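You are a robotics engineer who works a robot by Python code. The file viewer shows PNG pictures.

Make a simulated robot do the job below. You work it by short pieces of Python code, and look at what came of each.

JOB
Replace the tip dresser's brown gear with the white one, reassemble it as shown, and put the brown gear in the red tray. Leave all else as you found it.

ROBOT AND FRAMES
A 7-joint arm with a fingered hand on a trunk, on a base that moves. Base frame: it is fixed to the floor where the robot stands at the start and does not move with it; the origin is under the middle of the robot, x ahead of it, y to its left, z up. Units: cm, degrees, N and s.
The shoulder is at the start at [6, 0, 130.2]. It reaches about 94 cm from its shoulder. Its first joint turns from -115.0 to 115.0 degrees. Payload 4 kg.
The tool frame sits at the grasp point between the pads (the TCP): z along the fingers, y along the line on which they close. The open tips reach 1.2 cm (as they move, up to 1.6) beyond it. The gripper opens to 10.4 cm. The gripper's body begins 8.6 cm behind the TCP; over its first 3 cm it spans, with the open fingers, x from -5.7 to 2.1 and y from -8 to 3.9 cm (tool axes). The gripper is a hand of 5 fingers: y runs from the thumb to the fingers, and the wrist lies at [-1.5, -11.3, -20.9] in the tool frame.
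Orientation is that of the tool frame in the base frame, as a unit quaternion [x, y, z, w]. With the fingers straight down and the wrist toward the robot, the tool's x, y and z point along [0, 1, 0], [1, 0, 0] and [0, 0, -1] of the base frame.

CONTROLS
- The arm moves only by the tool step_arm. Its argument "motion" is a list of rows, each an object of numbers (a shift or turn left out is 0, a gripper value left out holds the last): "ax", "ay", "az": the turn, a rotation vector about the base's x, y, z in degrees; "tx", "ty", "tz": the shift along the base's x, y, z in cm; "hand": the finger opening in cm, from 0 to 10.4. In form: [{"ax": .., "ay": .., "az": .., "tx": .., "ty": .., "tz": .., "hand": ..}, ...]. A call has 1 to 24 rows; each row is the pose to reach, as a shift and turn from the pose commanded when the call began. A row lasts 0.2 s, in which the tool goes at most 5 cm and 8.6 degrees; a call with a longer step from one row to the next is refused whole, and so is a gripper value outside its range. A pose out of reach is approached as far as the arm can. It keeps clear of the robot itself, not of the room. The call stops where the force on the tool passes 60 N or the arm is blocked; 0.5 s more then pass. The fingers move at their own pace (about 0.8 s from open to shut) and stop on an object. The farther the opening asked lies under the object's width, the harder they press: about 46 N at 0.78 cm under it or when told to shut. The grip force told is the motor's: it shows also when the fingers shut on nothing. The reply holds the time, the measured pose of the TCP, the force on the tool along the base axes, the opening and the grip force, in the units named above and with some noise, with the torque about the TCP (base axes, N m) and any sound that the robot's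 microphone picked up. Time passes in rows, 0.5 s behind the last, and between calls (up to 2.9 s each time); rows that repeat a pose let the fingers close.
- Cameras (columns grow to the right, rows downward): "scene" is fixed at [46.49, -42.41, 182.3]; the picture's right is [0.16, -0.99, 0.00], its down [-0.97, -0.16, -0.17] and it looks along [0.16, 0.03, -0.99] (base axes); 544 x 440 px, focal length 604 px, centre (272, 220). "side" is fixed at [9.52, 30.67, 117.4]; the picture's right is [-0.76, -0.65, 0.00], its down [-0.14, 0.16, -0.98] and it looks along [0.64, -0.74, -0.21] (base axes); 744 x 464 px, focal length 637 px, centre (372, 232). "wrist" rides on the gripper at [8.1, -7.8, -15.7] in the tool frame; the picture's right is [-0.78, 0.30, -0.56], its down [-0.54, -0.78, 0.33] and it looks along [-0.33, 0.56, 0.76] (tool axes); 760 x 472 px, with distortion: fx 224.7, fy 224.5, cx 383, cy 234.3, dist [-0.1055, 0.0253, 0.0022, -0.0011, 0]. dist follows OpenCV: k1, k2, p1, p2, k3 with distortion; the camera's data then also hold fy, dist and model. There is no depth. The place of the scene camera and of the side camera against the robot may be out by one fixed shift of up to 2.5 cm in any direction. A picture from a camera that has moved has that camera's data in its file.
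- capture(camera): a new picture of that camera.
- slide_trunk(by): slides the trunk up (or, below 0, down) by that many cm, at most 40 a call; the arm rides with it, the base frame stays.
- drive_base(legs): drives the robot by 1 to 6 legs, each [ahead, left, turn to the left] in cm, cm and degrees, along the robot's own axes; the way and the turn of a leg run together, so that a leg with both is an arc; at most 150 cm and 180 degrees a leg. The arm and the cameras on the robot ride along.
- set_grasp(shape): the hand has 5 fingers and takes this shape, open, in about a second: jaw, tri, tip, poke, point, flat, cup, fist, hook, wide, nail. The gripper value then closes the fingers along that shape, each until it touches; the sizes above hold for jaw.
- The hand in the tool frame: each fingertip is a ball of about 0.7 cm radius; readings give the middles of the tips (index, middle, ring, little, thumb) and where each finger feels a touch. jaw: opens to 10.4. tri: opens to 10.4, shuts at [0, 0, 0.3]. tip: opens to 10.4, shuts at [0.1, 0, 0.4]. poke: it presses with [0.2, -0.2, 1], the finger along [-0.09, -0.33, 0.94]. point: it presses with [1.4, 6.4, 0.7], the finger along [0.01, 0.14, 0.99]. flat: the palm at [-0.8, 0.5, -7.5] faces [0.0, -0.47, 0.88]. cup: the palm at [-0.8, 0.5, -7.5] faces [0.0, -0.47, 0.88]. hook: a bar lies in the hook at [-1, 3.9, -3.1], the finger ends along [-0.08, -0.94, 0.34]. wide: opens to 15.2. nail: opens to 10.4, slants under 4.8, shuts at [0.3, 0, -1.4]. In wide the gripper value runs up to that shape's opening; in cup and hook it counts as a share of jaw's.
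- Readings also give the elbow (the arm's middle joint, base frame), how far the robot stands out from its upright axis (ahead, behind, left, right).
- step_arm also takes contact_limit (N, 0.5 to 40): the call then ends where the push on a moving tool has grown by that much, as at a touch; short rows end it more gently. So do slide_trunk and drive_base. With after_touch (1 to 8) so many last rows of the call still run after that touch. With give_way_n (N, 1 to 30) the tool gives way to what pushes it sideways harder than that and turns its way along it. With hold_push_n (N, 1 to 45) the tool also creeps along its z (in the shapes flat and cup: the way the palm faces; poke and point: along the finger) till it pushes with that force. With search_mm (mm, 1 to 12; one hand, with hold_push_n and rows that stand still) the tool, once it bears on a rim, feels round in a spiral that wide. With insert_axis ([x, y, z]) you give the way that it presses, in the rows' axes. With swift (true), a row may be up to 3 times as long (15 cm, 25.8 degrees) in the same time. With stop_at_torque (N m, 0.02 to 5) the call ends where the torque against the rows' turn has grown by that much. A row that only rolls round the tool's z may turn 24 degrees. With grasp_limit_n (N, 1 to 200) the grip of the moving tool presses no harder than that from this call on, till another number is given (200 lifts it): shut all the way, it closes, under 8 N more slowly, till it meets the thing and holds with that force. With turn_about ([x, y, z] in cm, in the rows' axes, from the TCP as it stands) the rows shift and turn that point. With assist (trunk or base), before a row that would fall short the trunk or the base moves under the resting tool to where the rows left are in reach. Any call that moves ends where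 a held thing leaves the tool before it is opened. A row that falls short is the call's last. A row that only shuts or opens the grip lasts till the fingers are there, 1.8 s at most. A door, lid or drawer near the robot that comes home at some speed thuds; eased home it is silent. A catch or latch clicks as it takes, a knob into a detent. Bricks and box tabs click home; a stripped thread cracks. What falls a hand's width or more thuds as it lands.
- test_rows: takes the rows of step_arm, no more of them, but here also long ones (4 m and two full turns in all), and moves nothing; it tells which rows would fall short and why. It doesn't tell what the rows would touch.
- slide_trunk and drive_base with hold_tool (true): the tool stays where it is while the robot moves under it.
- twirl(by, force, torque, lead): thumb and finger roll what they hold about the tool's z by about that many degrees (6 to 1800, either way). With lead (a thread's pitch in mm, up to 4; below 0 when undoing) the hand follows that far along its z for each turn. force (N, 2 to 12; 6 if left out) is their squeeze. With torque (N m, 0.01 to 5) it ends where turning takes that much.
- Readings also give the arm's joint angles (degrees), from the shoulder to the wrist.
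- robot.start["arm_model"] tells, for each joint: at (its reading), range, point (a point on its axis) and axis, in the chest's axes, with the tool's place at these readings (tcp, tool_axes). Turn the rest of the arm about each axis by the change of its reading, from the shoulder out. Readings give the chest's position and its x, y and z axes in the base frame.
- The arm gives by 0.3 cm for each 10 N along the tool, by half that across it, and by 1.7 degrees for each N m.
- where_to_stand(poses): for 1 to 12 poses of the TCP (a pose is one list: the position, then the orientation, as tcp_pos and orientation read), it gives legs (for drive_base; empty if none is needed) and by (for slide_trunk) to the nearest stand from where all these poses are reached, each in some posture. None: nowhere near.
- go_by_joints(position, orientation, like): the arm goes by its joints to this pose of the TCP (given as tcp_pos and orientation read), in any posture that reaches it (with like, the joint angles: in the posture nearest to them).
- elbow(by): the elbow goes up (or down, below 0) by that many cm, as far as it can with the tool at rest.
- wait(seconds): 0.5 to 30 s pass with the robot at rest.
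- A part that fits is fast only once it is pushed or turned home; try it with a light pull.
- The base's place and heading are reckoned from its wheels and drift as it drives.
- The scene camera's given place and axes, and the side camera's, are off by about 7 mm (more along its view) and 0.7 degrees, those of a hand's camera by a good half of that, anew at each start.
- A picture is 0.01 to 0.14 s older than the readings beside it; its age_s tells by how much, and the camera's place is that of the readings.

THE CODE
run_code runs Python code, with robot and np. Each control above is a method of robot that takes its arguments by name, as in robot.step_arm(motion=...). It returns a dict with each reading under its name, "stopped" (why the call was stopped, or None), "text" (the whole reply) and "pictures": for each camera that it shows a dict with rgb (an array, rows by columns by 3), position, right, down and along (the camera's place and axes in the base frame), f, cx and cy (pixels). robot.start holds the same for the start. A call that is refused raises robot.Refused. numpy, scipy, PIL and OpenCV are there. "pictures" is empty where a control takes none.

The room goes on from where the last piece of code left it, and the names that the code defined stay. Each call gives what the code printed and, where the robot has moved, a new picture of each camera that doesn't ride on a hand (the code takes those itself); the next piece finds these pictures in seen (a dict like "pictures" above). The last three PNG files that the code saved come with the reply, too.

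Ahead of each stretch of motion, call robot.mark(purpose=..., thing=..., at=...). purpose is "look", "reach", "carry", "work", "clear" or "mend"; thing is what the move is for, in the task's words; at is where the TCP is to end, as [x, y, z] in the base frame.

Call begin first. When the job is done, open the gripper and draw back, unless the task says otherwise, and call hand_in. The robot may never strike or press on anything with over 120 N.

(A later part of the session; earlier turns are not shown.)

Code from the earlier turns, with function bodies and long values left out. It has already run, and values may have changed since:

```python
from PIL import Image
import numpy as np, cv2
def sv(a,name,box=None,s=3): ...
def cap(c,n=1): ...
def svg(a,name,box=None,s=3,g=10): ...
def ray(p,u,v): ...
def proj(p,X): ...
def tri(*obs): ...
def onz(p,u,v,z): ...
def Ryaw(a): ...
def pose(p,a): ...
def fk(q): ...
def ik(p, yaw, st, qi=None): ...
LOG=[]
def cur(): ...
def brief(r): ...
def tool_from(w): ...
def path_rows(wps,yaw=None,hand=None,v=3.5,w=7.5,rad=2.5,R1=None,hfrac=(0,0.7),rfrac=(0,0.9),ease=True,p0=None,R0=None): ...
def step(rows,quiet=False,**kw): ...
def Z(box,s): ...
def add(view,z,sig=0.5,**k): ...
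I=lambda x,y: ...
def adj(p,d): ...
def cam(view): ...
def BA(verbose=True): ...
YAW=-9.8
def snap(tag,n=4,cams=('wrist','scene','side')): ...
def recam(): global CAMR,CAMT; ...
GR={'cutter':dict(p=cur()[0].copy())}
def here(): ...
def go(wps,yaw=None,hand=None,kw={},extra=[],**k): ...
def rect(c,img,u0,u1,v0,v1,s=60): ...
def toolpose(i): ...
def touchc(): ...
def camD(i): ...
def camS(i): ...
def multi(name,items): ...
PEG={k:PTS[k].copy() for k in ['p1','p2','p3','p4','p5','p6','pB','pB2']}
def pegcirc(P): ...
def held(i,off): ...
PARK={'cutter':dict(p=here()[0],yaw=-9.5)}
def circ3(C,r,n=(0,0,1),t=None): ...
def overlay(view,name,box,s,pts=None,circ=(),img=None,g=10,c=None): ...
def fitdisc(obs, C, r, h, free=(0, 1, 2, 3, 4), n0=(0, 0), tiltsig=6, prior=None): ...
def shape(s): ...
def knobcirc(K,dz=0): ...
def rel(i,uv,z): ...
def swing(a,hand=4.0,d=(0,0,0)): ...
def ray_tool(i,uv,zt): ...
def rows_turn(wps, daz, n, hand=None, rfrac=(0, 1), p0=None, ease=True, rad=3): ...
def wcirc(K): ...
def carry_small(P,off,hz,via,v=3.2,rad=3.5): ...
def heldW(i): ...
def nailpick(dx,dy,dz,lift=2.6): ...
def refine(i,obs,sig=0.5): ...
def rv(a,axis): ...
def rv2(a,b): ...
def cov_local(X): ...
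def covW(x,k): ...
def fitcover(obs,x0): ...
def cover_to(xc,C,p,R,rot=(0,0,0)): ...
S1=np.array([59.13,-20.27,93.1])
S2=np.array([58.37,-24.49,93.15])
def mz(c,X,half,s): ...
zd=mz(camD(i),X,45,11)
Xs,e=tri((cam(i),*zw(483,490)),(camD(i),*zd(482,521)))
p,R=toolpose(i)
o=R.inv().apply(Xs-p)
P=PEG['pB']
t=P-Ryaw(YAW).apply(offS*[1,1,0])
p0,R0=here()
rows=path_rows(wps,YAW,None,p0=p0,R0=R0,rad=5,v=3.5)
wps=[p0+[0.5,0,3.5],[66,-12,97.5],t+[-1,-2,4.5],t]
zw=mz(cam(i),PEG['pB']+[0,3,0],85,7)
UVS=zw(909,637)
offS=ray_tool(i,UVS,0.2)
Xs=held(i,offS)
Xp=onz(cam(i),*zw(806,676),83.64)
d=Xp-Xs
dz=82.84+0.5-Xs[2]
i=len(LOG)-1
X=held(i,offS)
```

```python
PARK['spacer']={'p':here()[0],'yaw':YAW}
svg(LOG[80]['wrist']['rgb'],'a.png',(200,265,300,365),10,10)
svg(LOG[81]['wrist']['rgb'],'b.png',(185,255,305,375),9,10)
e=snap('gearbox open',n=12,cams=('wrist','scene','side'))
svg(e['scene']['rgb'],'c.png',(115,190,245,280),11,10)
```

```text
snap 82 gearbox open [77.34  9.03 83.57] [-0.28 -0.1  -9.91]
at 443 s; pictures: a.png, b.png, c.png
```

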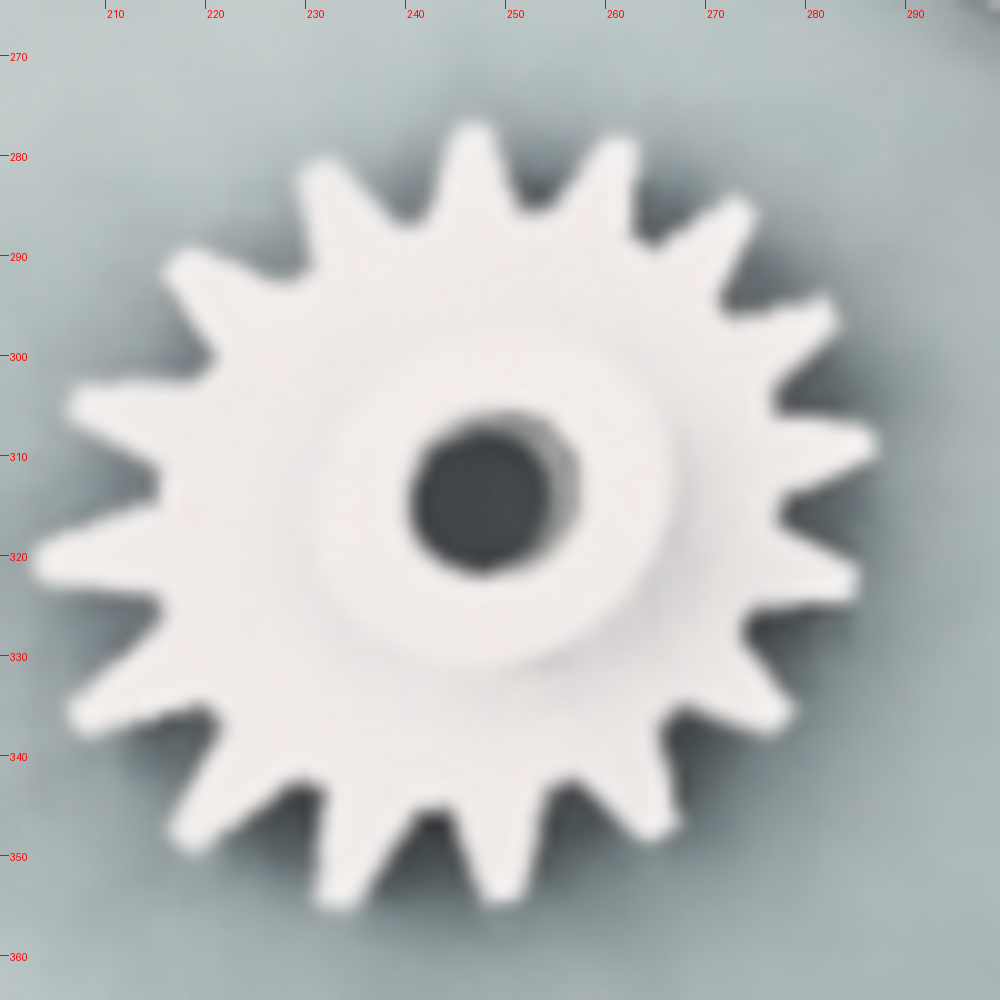

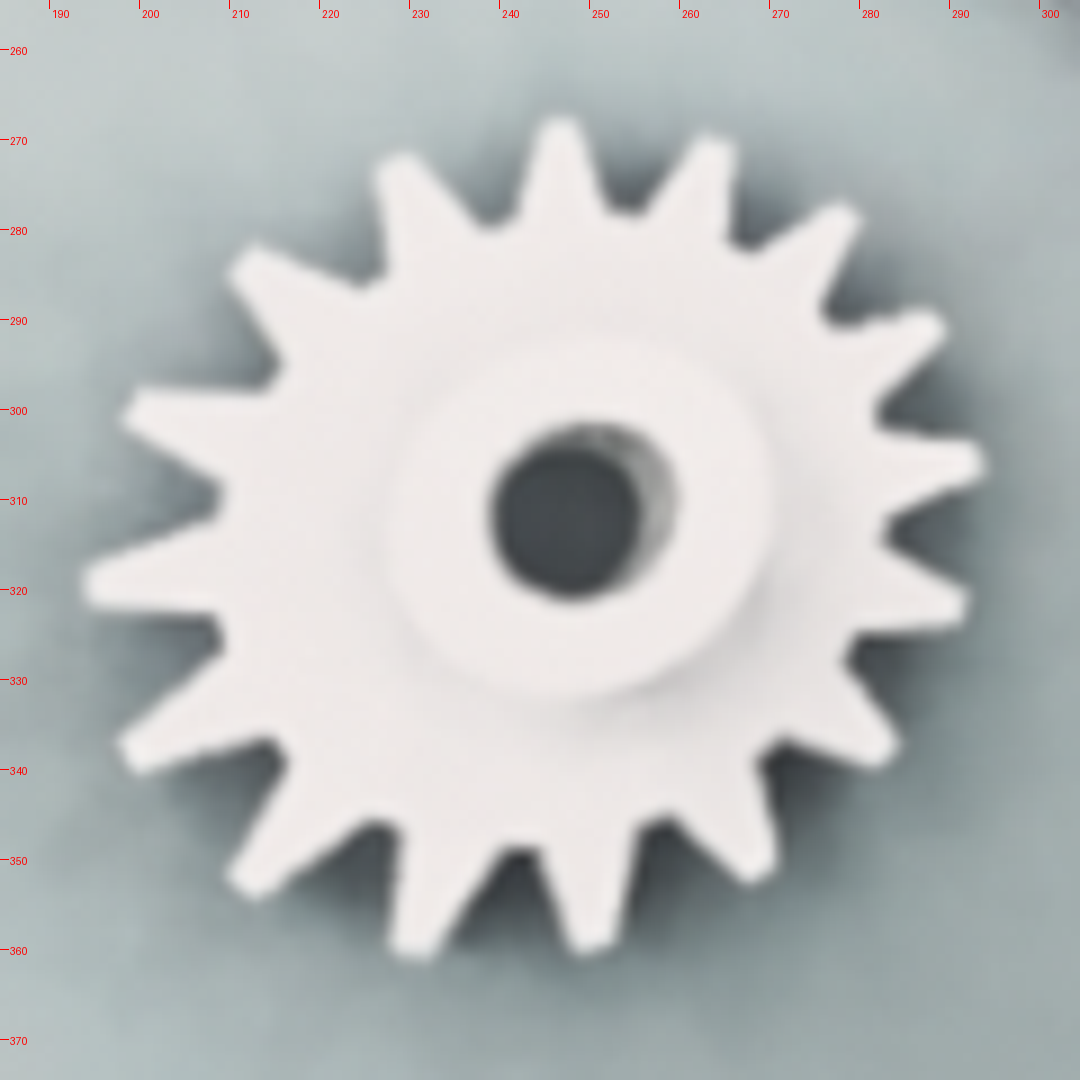

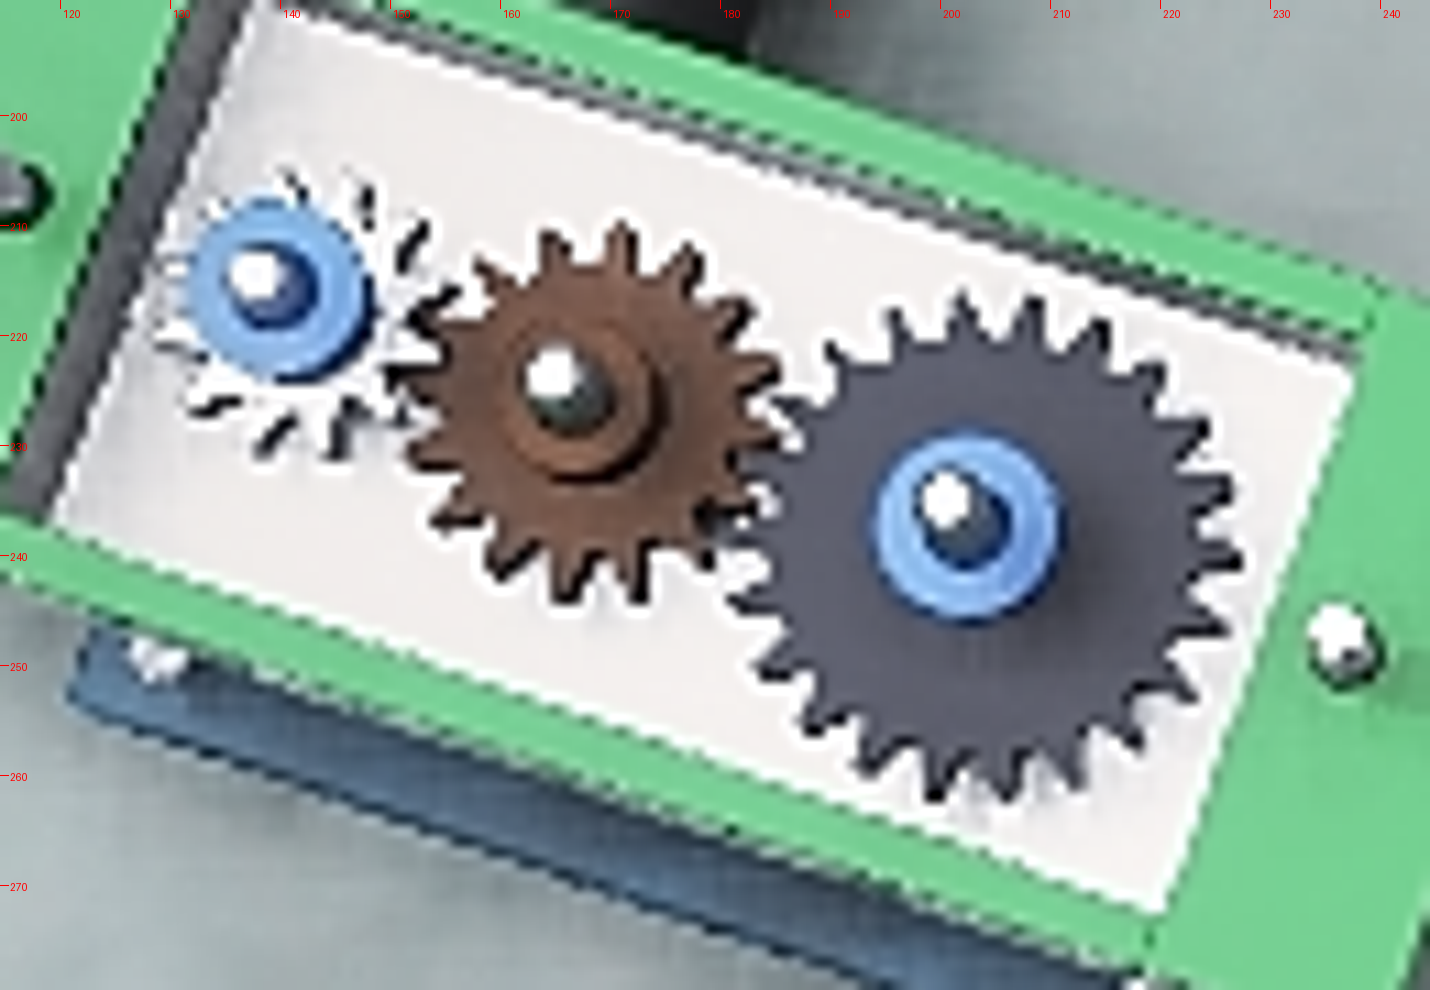

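```python
z80=Z((200,265),10);z81=Z((185,255),9)
T80=[(475,122),(622,135),(745,203),(832,308),(878,445),(858,585),(785,725),(665,833),(505,905),(338,908),(180,845),(75,722),(35,562),(72,400),(175,260),(315,163)]
T81=[(560,118),(717,136),(850,208),(940,318),(985,458),(966,608),(892,756),(765,875),(595,950),(412,958),(240,888),(128,757),(85,588),(130,402),(242,258),(393,158)]
Hx,e=tri((cam(80),*z80(495,492)),(cam(81),*z81(584,512)),(cam(56),178,87.3),(cam(14),338.5,164.7));print('hub top',Hx,e)
for zt in (82.6,82.8,83.0):
    for i,zz,T in ((80,z80,T80),(81,z81,T81)):
        P=np.array([onz(cam(i),*zz(*t),zt) for t in T]);c=P.mean(0);rr=np.linalg.norm(P-c,axis=1);an=np.degrees(np.angle(np.mean(np.exp(16j*np.arctan2(*(P-c)[:,[1,0]].T)))))/16
        print(zt,i,c.round(2),rr.mean().round(3),rr.std().round(3),an.round(1))
def gearpts(C,N,ph,Ro,Ri=None,n=(0,0,1),tw=0.09,rw=0.3):
    Ri=Ro-0.62 if Ri is None else Ri;out=[]
    n=np.array(n,float);n/=np.linalg.norm(n);a=np.cross([0,1,0],n);a/=np.linalg.norm(a);b=np.cross(n,a)
    for k in range(N):
        t=np.radians(ph)+2*np.pi*k/N;u=a*np.cos(t)+b*np.sin(t);v=-a*np.sin(t)+b*np.cos(t)
        for f in (0,.33,.66,1):
            for sg in (-1,1): out.append(np.array(C)+u*(Ri+(Ro-Ri)*f)+v*sg*(rw+(tw-rw)*f))
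    return np.array(out)
WG=np.array([Hx[0],Hx[1],82.8])
multi('a.png',[(cam(k),WG,h,s,{},[gearpts(WG,16,0,2.5),(Hx,1.1),(Hx,.55),([Hx[0],Hx[1],82.8],1.1),([Hx[0],Hx[1],82.0],2.5)]) for k,h,s in ((56,35,11),(14,25,15))])
```

```text
hub top [72.23 17.56 84.23] [0.06 0.04 0.13 0.11]
82.6 80 [72.2  17.49 82.6 ] 2.765 0.014 1.0
82.6 81 [72.33 17.54 82.6 ] 2.779 0.01 1.1
82.8 80 [72.19 17.5  82.8 ] 2.736 0.014 1.0
82.8 81 [72.32 17.55 82.8 ] 2.744 0.01 1.1
83.0 80 [72.18 17.51 83.  ] 2.708 0.014 1.0
83.0 81 [72.31 17.56 83.  ] 2.71 0.01 1.1
at 443 s; pictures: a.png
```

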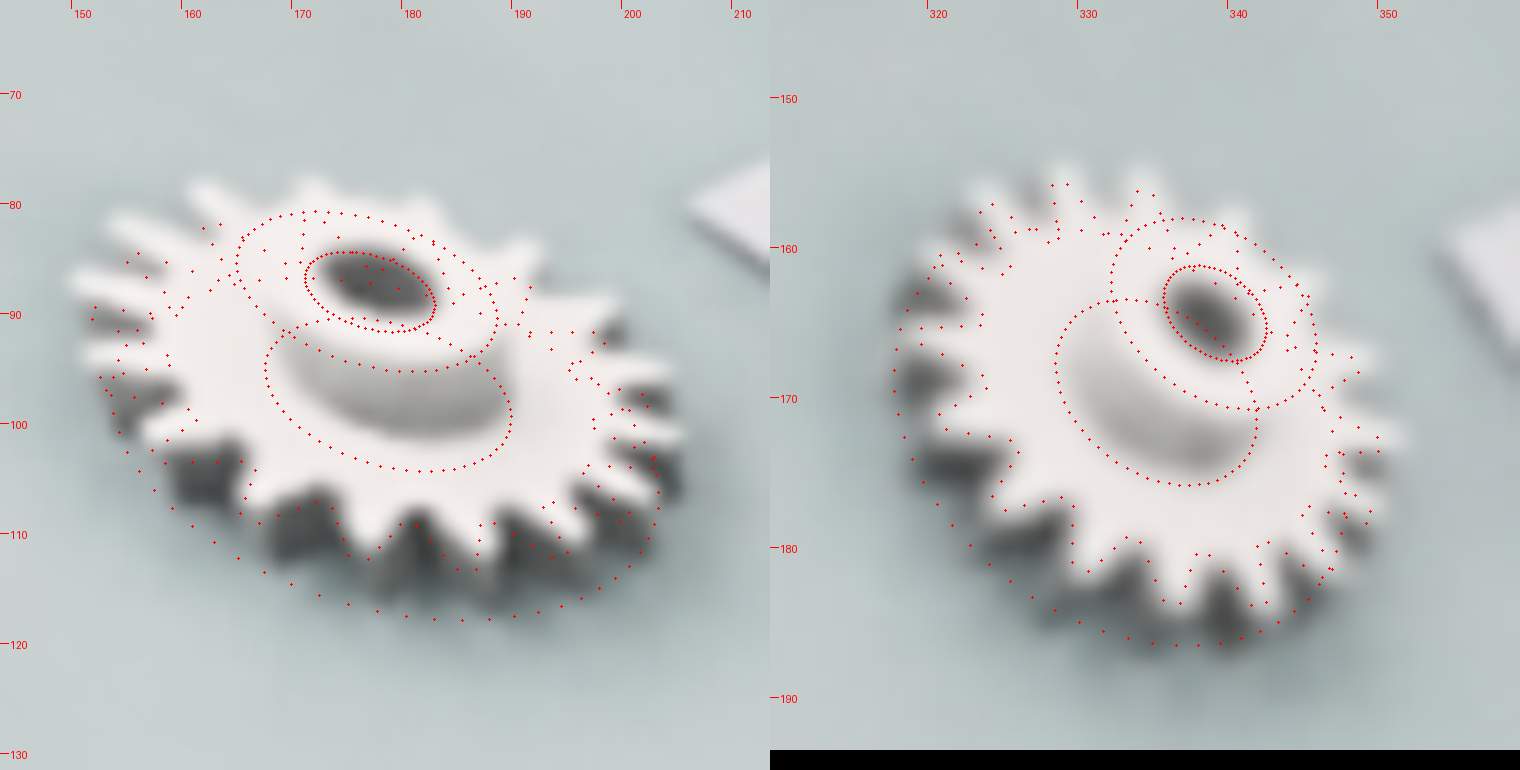

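```python
robot.mark(purpose='clear',thing='blue spacer on its peg',at=[77.3,9.0,87])
step([dict(hand=2.4),dict(hand=3.0),dict(hand=3.3,tz=0.6)],quiet=True)
BG=np.array([58.37,-24.51,91.5]);offG=np.array([0.08,0.1,0])
tG=BG-Ryaw(YAW).apply(offG);tG[2]=91.6
robot.mark(purpose='reach',thing='brown gear',at=[float(v) for v in tG])
p0,R0=here()
r=go([p0+[0,0,4],[68,-8,98],tG+[0.5,1,6.8],tG+[0,0,3.2]],YAW,3.4,rad=4,v=3.8)
snap('over brown')
i=len(LOG)-1
multi('a.png',[(cam(i),BG,65,8,{'s1':S1,'s2':S2},[(BG,1.05),(BG-[0,0,1.05],2.68),([S1[0],S1[1],92],1.25)]),(camD(i),BG,45,10,{'s2':S2},[(BG,1.05),(BG-[0,0,1.05],2.68)])])
```

```text
t 449.7 p [58.2, -24.5, 94.84] rot [ 0.2 -0.2 -9.5] F [-0.2, -0.6, -0.7] T [0.0, 0.01, 0.0] open 3.38 grip 0.1 stop None
   | joints allow a turn about the tool's z of: [350.0, -320.0]
   tips [0.88, 2.46, 0.39] [-0.02, -2.48, 0.34] q [26.6, 54.7, -0.5, 127.7, -17.3, -39.7, -0.2]
snap 83 over brown [ 58.24 -24.53  94.88] [ 0.22 -0.12 -9.39]
at 450 s; pictures: scene, side, a.png
```

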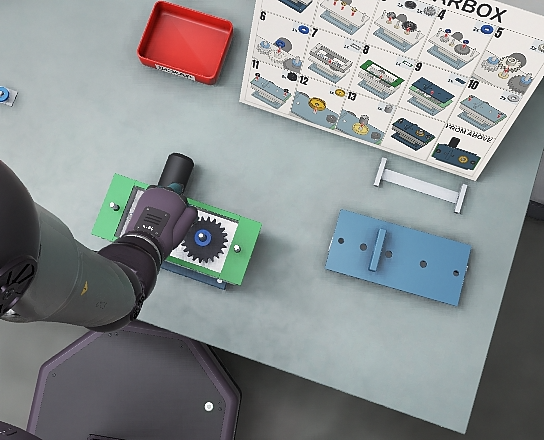

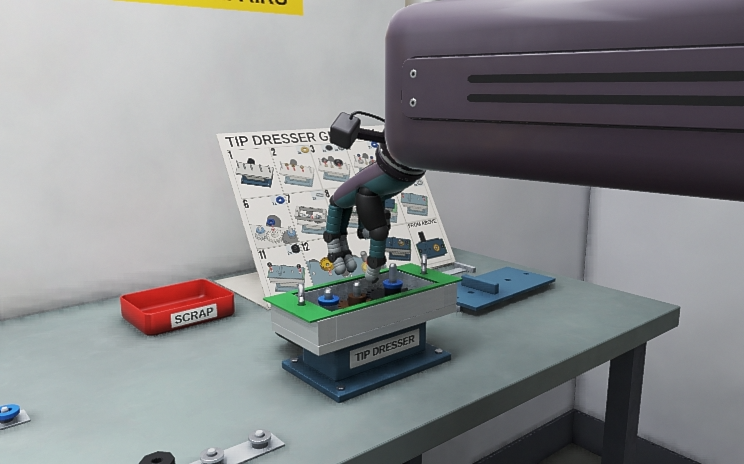

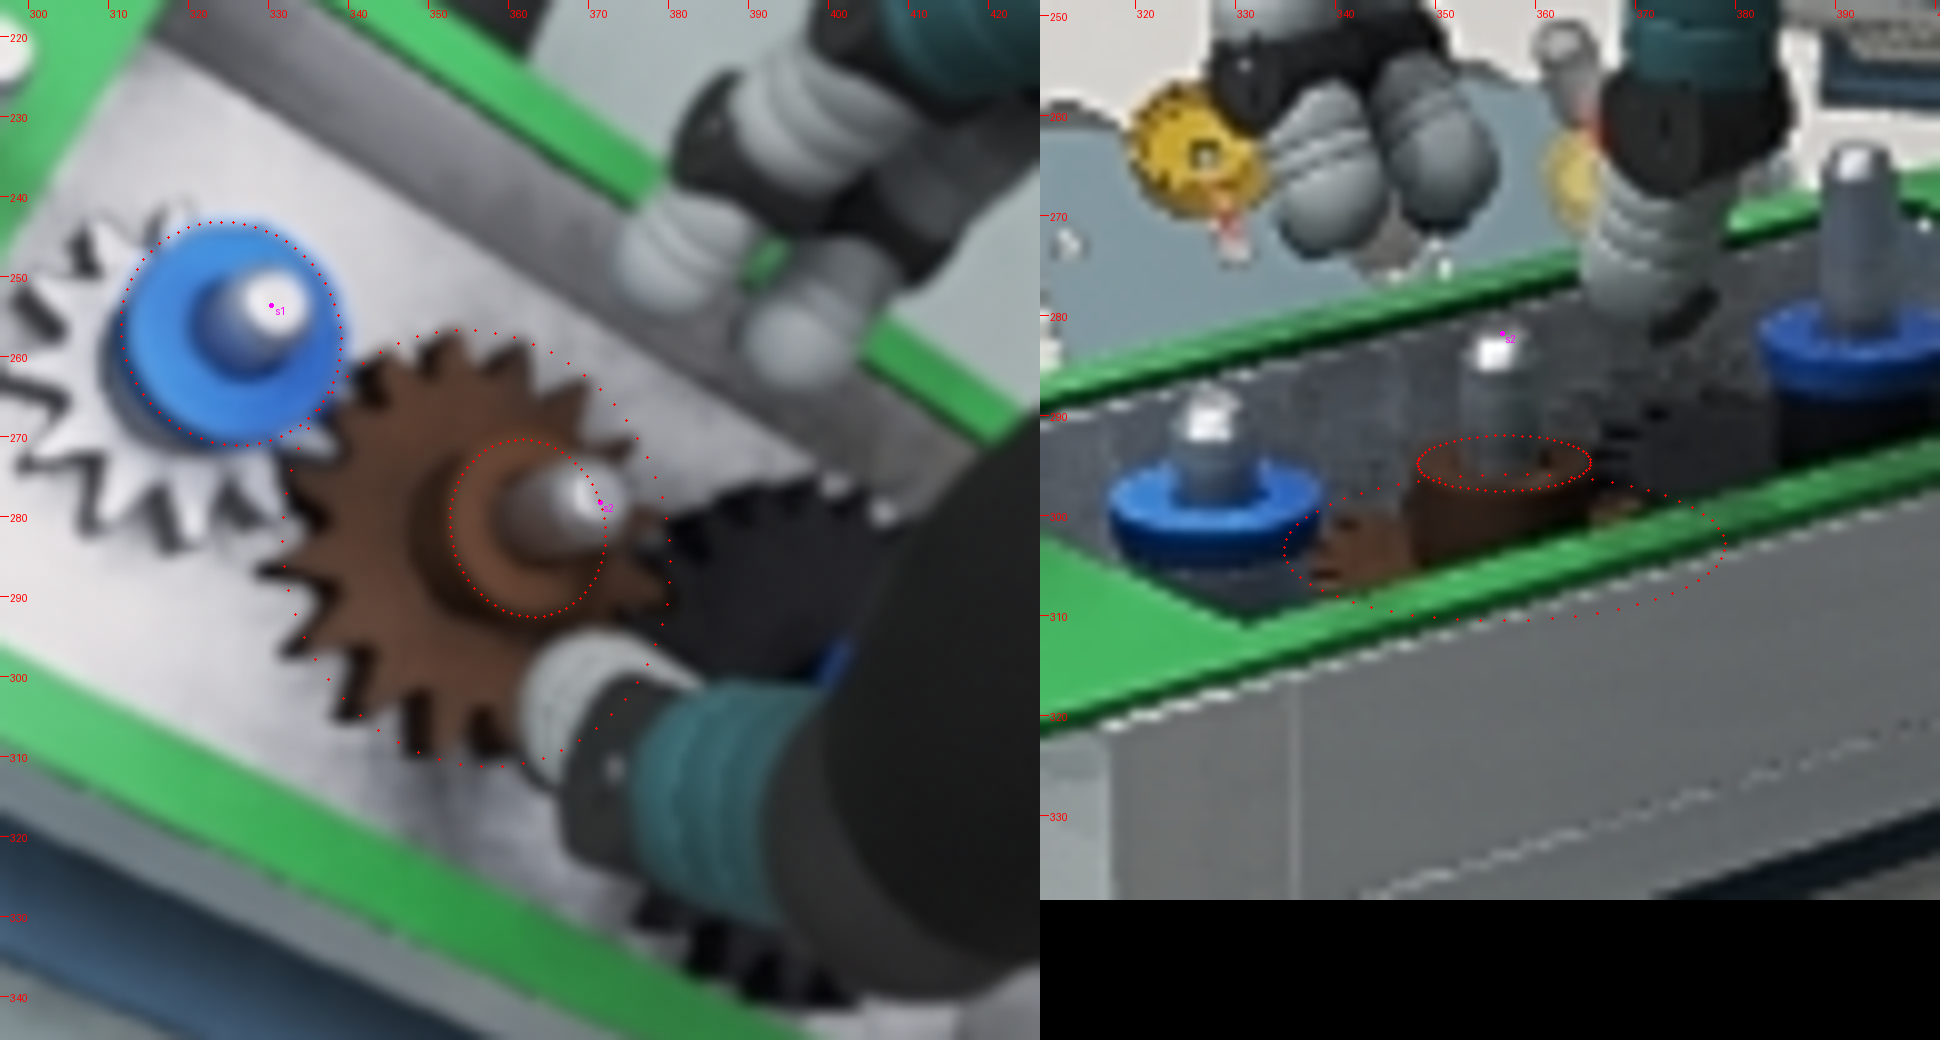

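```python
i=83
zw=mz(cam(i),BG,65,8)
TB=[(452,335),(520,345),(585,385),(632,440),(282,570),(303,655),(355,715),(425,755),(490,762)]
P=np.array([onz(cam(i),*zw(*t),90.45) for t in TB])-BG
print('brown phase',np.degrees(np.angle(np.exp(16j*np.arctan2(P[:,1],P[:,0]))))/16,np.hypot(P[:,0],P[:,1]))
offG=np.array([0.1,0.1,0])
p,R=toolpose(i);d=BG-Ryaw(YAW).apply(offG)-p;d[2]=91.6-(p[2]+cur()[0][2])/2;print(d)
rows=[dict(tx=d[0]*f,ty=d[1]*f,tz=d[2]*g,hand=h,az=-0.3*f) for f,g,h in [(.5,.2,3.3),(1,.55,3.1),(1,.85,2.9),(1,1,2.7)]]
step(rows)
r=step([dict(hand=2.1),dict(hand=1.5),dict(hand=1.0),dict(hand=1.0),dict(hand=1.0)],grasp_limit_n=7)
snap('brown grip')
i=len(LOG)-1
multi('a.png',[(cam(i),BG,55,9,{'s2':S2},[(BG,1.05)]),(camD(i),BG,45,11,{'s2':S2},[(BG,1.05)])])
```

```text
brown phase [ 3.05  3.99  2.94  3.71  2.33  0.5  -2.72 -4.09 -8.09] [2.62 2.6  2.57 2.59 2.72 2.79 2.72 2.68 2.62]
[ 0.02 -0.07 -3.26]
t 451.0 p [58.18, -24.47, 91.6] rot [  0.2   0.  -10.1] F [1.0, 0.3, 0.1] T [-0.03, 0.02, -0.04] open 2.8 grip 0.1 stop None
   | joints allow a turn about the tool's z of: [350.0, -320.0]
   tips [0.83, 2.14, 0.4] [-0.04, -2.15, 0.3] q [26.0, 61.3, -1.0, 124.7, -15.8, -43.1, -1.0]
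t 452.9 p [58.19, -24.47, 91.59] rot [  0.2  -0.2 -10.1] F [0.4, -0.4, 0.3] T [0.03, 0.0, 0.0] open 1.77 grip 4.9 stop None
   | mean force: [0.42, 0.05, 0.08]
   | touch: [[0.55, 1.13, 0.35], [-0.52, 1.15, 0.33], -, -, [0.08, -0.79, 0.17]]
   | joints allow a turn about the tool's z of: [350.0, -320.0]
   tips [0.92, 1.53, 0.39] [0.12, -1.41, 0.24] q [26.0, 61.4, -1.0, 124.7, -15.8, -43.2, -1.0]
snap 84 brown grip [ 58.1  -24.59  91.58] [  0.23  -0.08 -10.04]
at 453 s; pictures: scene, side, a.png
```

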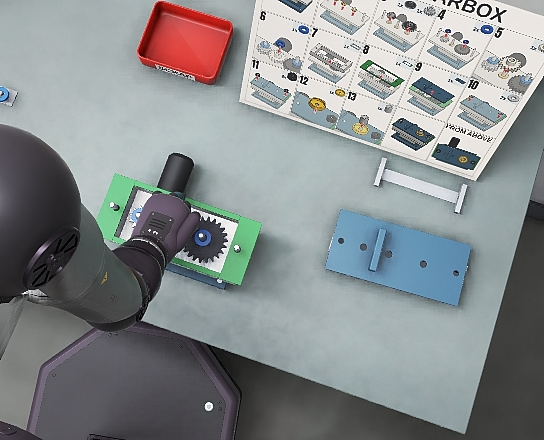

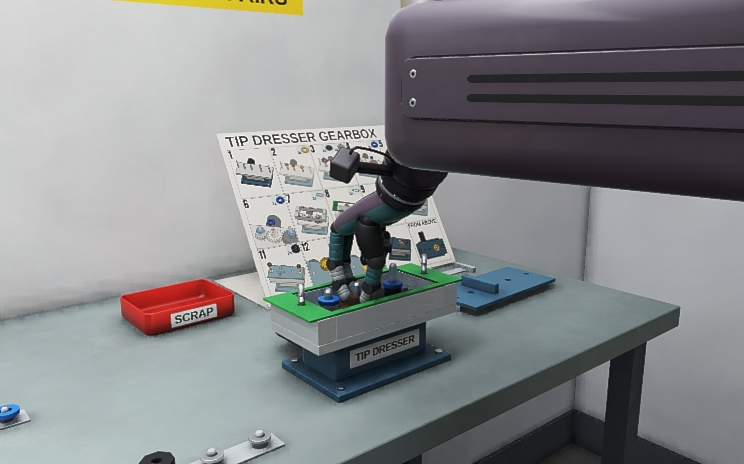

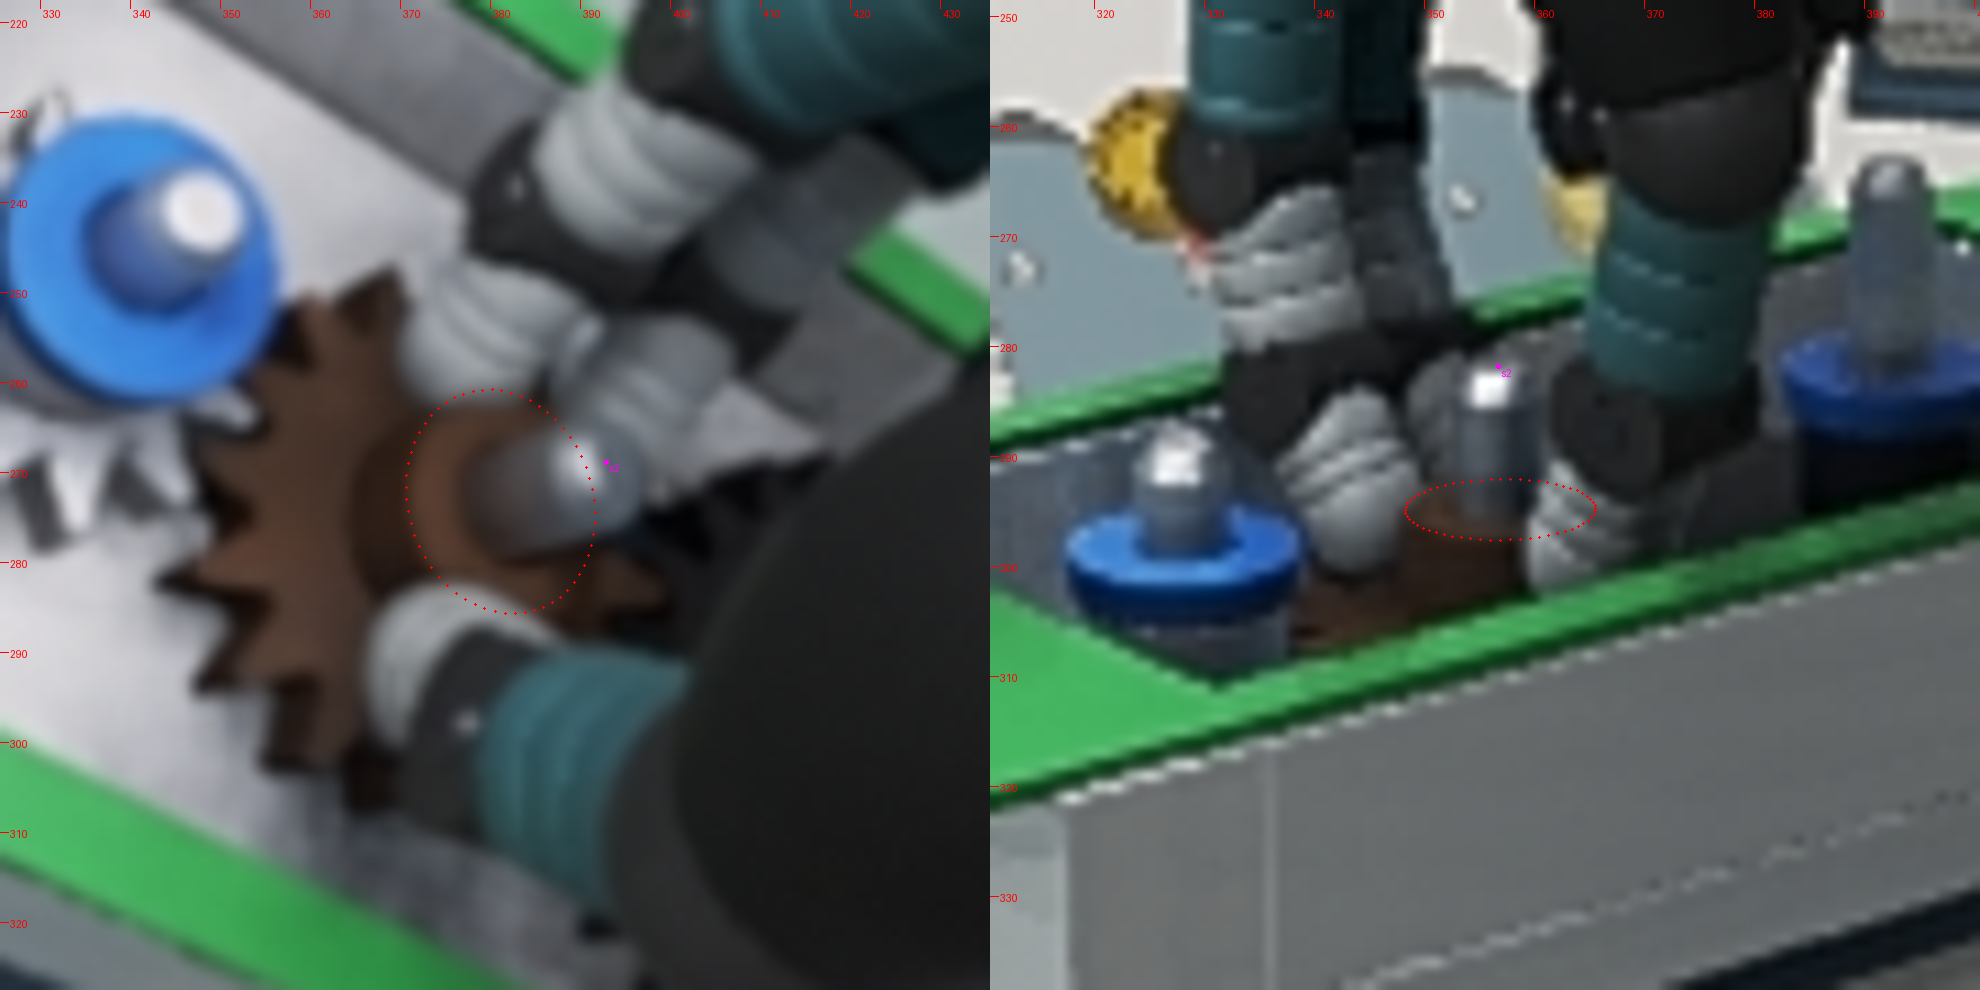

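```python
GR['brown']={'p':here()[0],'R':here()[1]}
BP=np.array([72.5,-3.0,82.0])
robot.mark(purpose='carry',thing='brown gear off its shaft, aside on the bench',at=[72.4,-3.1,84.3])
r=step([dict(tz=z) for z in (.15,.45,.9,1.4,1.9,2.4,2.9,3.4,3.9,4.4,4.8)],contact_limit=4)
snap('brown up')
i=len(LOG)-1
X=held(i,[0.1,0.15,0.1])
multi('a.png',[(cam(i),X,65,8,{'s2':S2},[(X,1.05),(X-[0,0,1.05],2.68)]),(camD(i),X-[0,0,2],45,11,{'s2':S2},[(X,1.05),(X-[0,0,1.05],2.68),(X-[0,0,2.2],2.68)])])
```

```text
t 455.7 p [58.33, -24.67, 96.33] rot [  0.2   0.  -10.1] F [0.4, 0.8, 0.1] T [-0.01, -0.02, 0.03] open 1.75 grip 4.8 stop None
   | touch: [[0.62, 1.07, 0.34], [-0.53, 1.11, 0.27], -, -, [0.05, -0.88, 0.28]]
   | joints allow a turn about the tool's z of: [350.0, -330.0]
   tips [0.92, 1.53, 0.39] [0.08, -1.42, 0.27] q [26.7, 51.6, -0.3, 128.9, -17.4, -37.6, 0.6]
snap 85 brown up [ 58.23 -24.65  96.38] [ 0.14 -0.   -9.99]
at 456 s; pictures: scene, side
```

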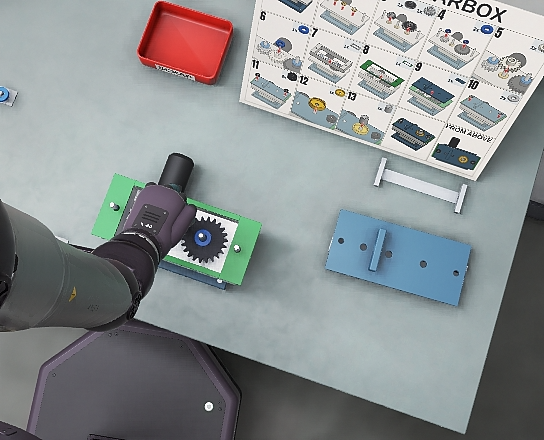

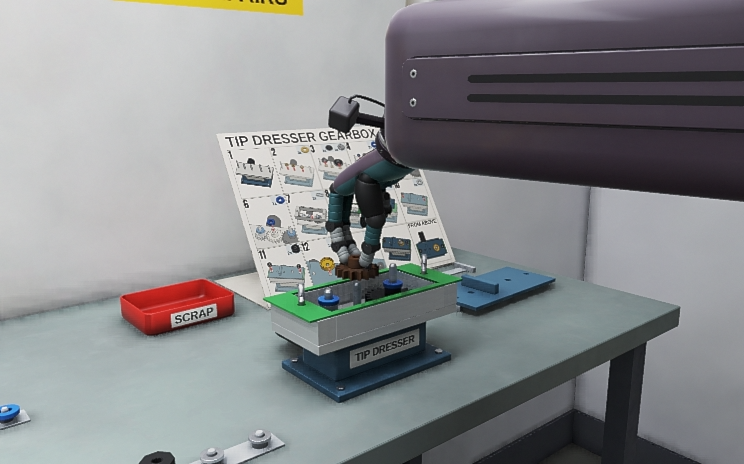

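```python
i=85
X=held(i,[0.1,0.15,0.1])
multi('d.png',[(cam(i),X,65,8,{'s2':S2},[(X,1.05),(X-[0,0,1.05],2.68)]),(camD(i),X-[0,0,2],45,11,{'s2':S2},[(X,1.05),(X-[0,0,1.05],2.68),(X-[0,0,2.2],2.68)])])
```

```text
at 456 s; pictures: none, as the robot has not moved
```

View d.png

```text
The path d.png is not an absolute path, it should start with `/`. Maybe you meant /d.png?
```

```python
import os
print(os.getcwd(),os.listdir('.')[:30])
Image.open('d.png').save('e.png')
```

```text
/workdir/runs/start0 ['now.json', '.link', '.new', 'a.png', '.mark', 'c.png', '.shown', 'd.png', 'printed.txt', 'pics', 'b.png']
at 456 s; pictures: none, as the robot has not moved
```

View /workdir/runs/start0/d.png

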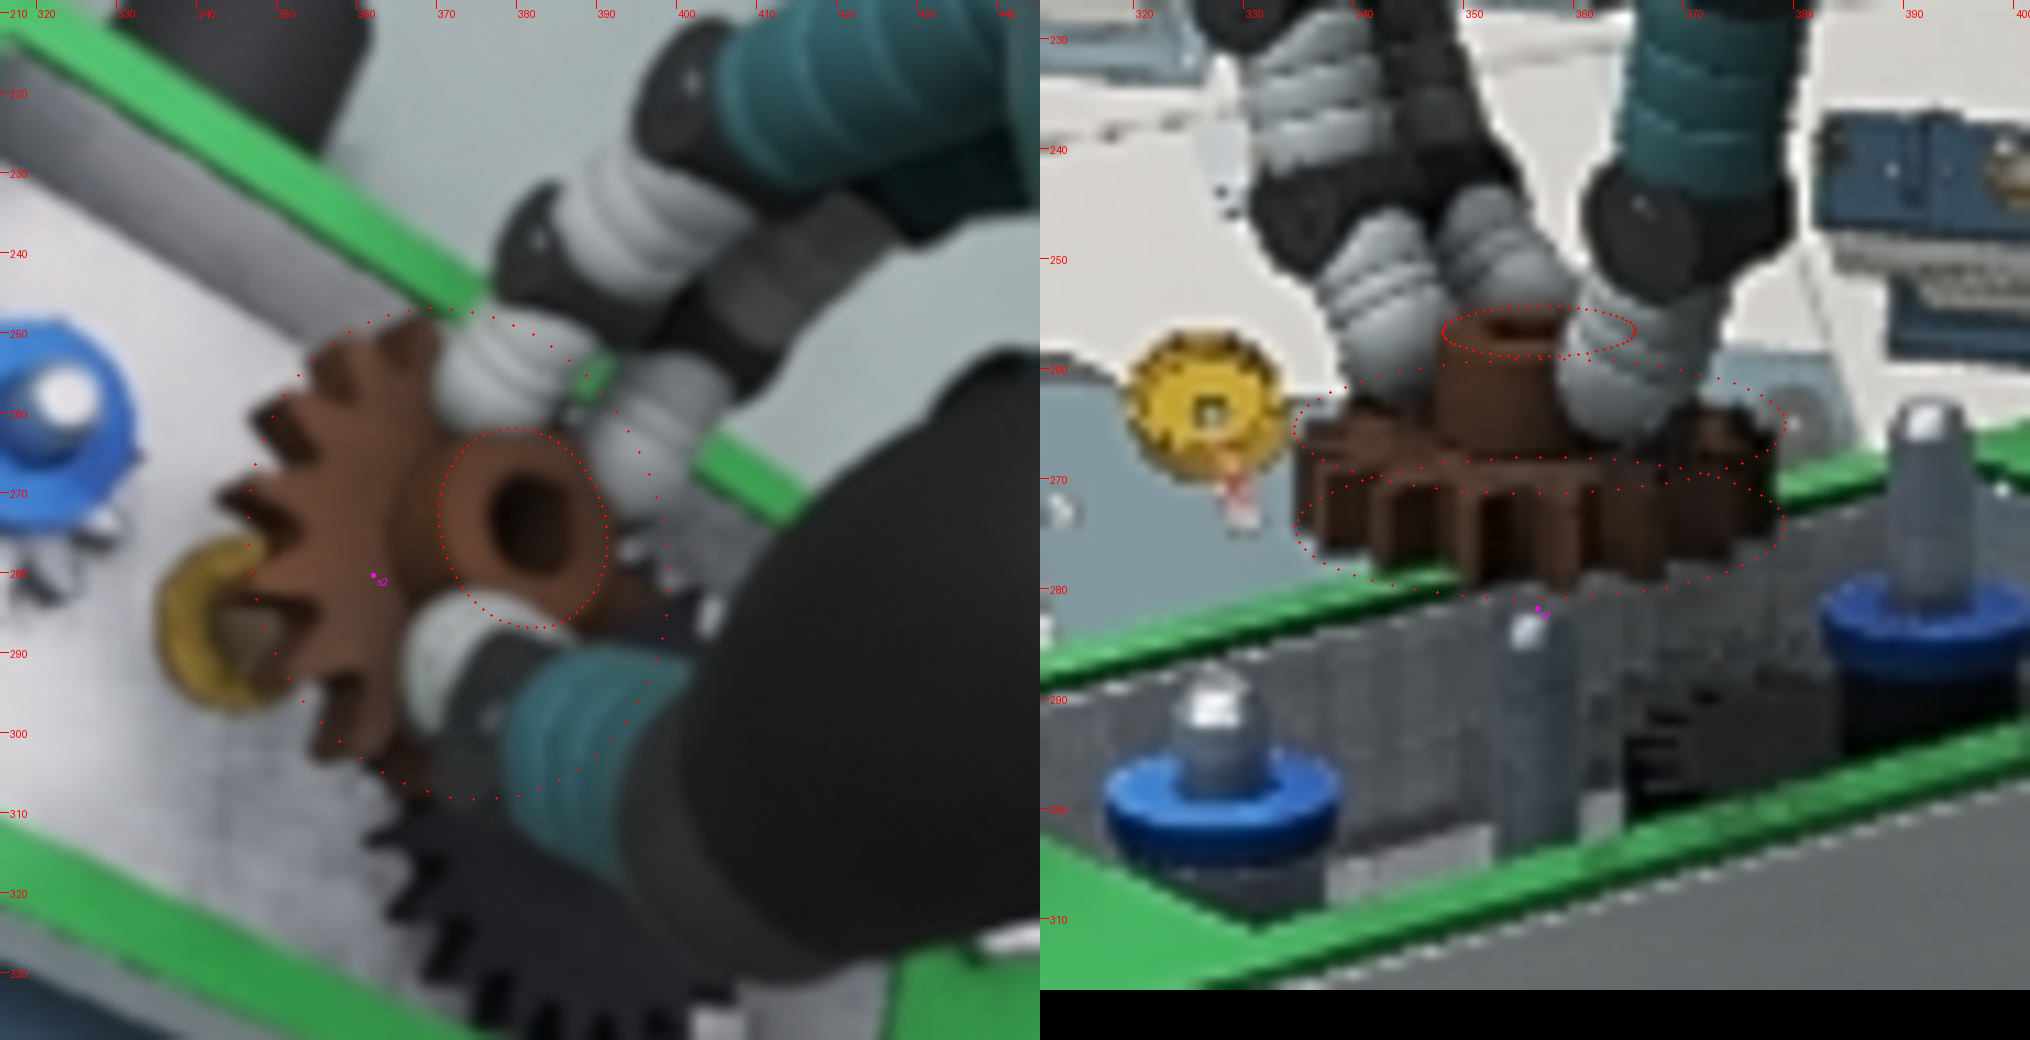

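```python
p0,R0=here()
t=np.array([72.4,-3.1,85.0])
r=go([p0+[0.3,0,2.5],[66,-15,98.5],t+[-0.5,-1,4],t],YAW,rad=4,v=3.3)
r=step([dict(tz=z) for z in np.arange(-.3,-1.4,-.25)],contact_limit=2.2)
snap('brown down')
i=len(LOG)-1
X=held(i,[0.1,0.15,0.1])
multi('a.png',[(cam(i),X,60,7,{},[(X,1.05),(X-[0,0,1.05],2.68)]),(camD(i),X-[0,0,1],45,10,{},[(X,1.05),([X[0],X[1],82],2.68)])])
svg(LOG[i]['scene']['rgb'],'b.png',(115,190,245,280),11,10)
```

```text
t 459.7 p [72.41, -2.86, 85.12] rot [-0.3  0.2 -9.6] F [0.0, 0.8, -0.5] T [-0.01, 0.01, 0.02] open 1.75 grip 4.6 stop None
   | touch: [[0.55, 1.07, 0.42], [-0.46, 1.07, 0.33], -, -, [0.01, -0.85, 0.27]]
   | joints allow a turn about the tool's z of: [20.0, -60.0]
   tips [0.92, 1.53, 0.39] [0.1, -1.35, 0.28] q [-16.8, 73.6, -3.5, 96.9, 27.9, -27.1, -2.8]
t 461.3 p [72.35, -3.1, 84.16] rot [-0.3  0.2 -9.6] F [0.4, 0.2, -0.1] T [0.02, 0.0, 0.02] open 1.84 grip 6.2 stop stopped in row 5: the force on the tool changed by as much as was asked; the commanded pose now lies on the row's line, as far along as the tool got
   | touch: [[0.62, 1.09, 0.49], [-0.53, 1.09, 0.28], -, -, [-0.06, -0.9, 0.2]]
   | joints allow a turn about the tool's z of: [20.0, -50.0]
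   | stopped in row 5: the force on the tool changed by as much as was asked; the commanded pose now lies on the row's line, as far along as the tool got
   tips [0.92, 1.53, 0.39] [-0.06, -1.46, 0.16] q [-16.4, 74.8, -3.4, 96.1, 27.5, -27.5, -2.6]
snap 86 brown down [72.46 -3.06 84.12] [-0.37  0.06 -9.52]
at 461 s; pictures: scene, side, a.png, b.png
```

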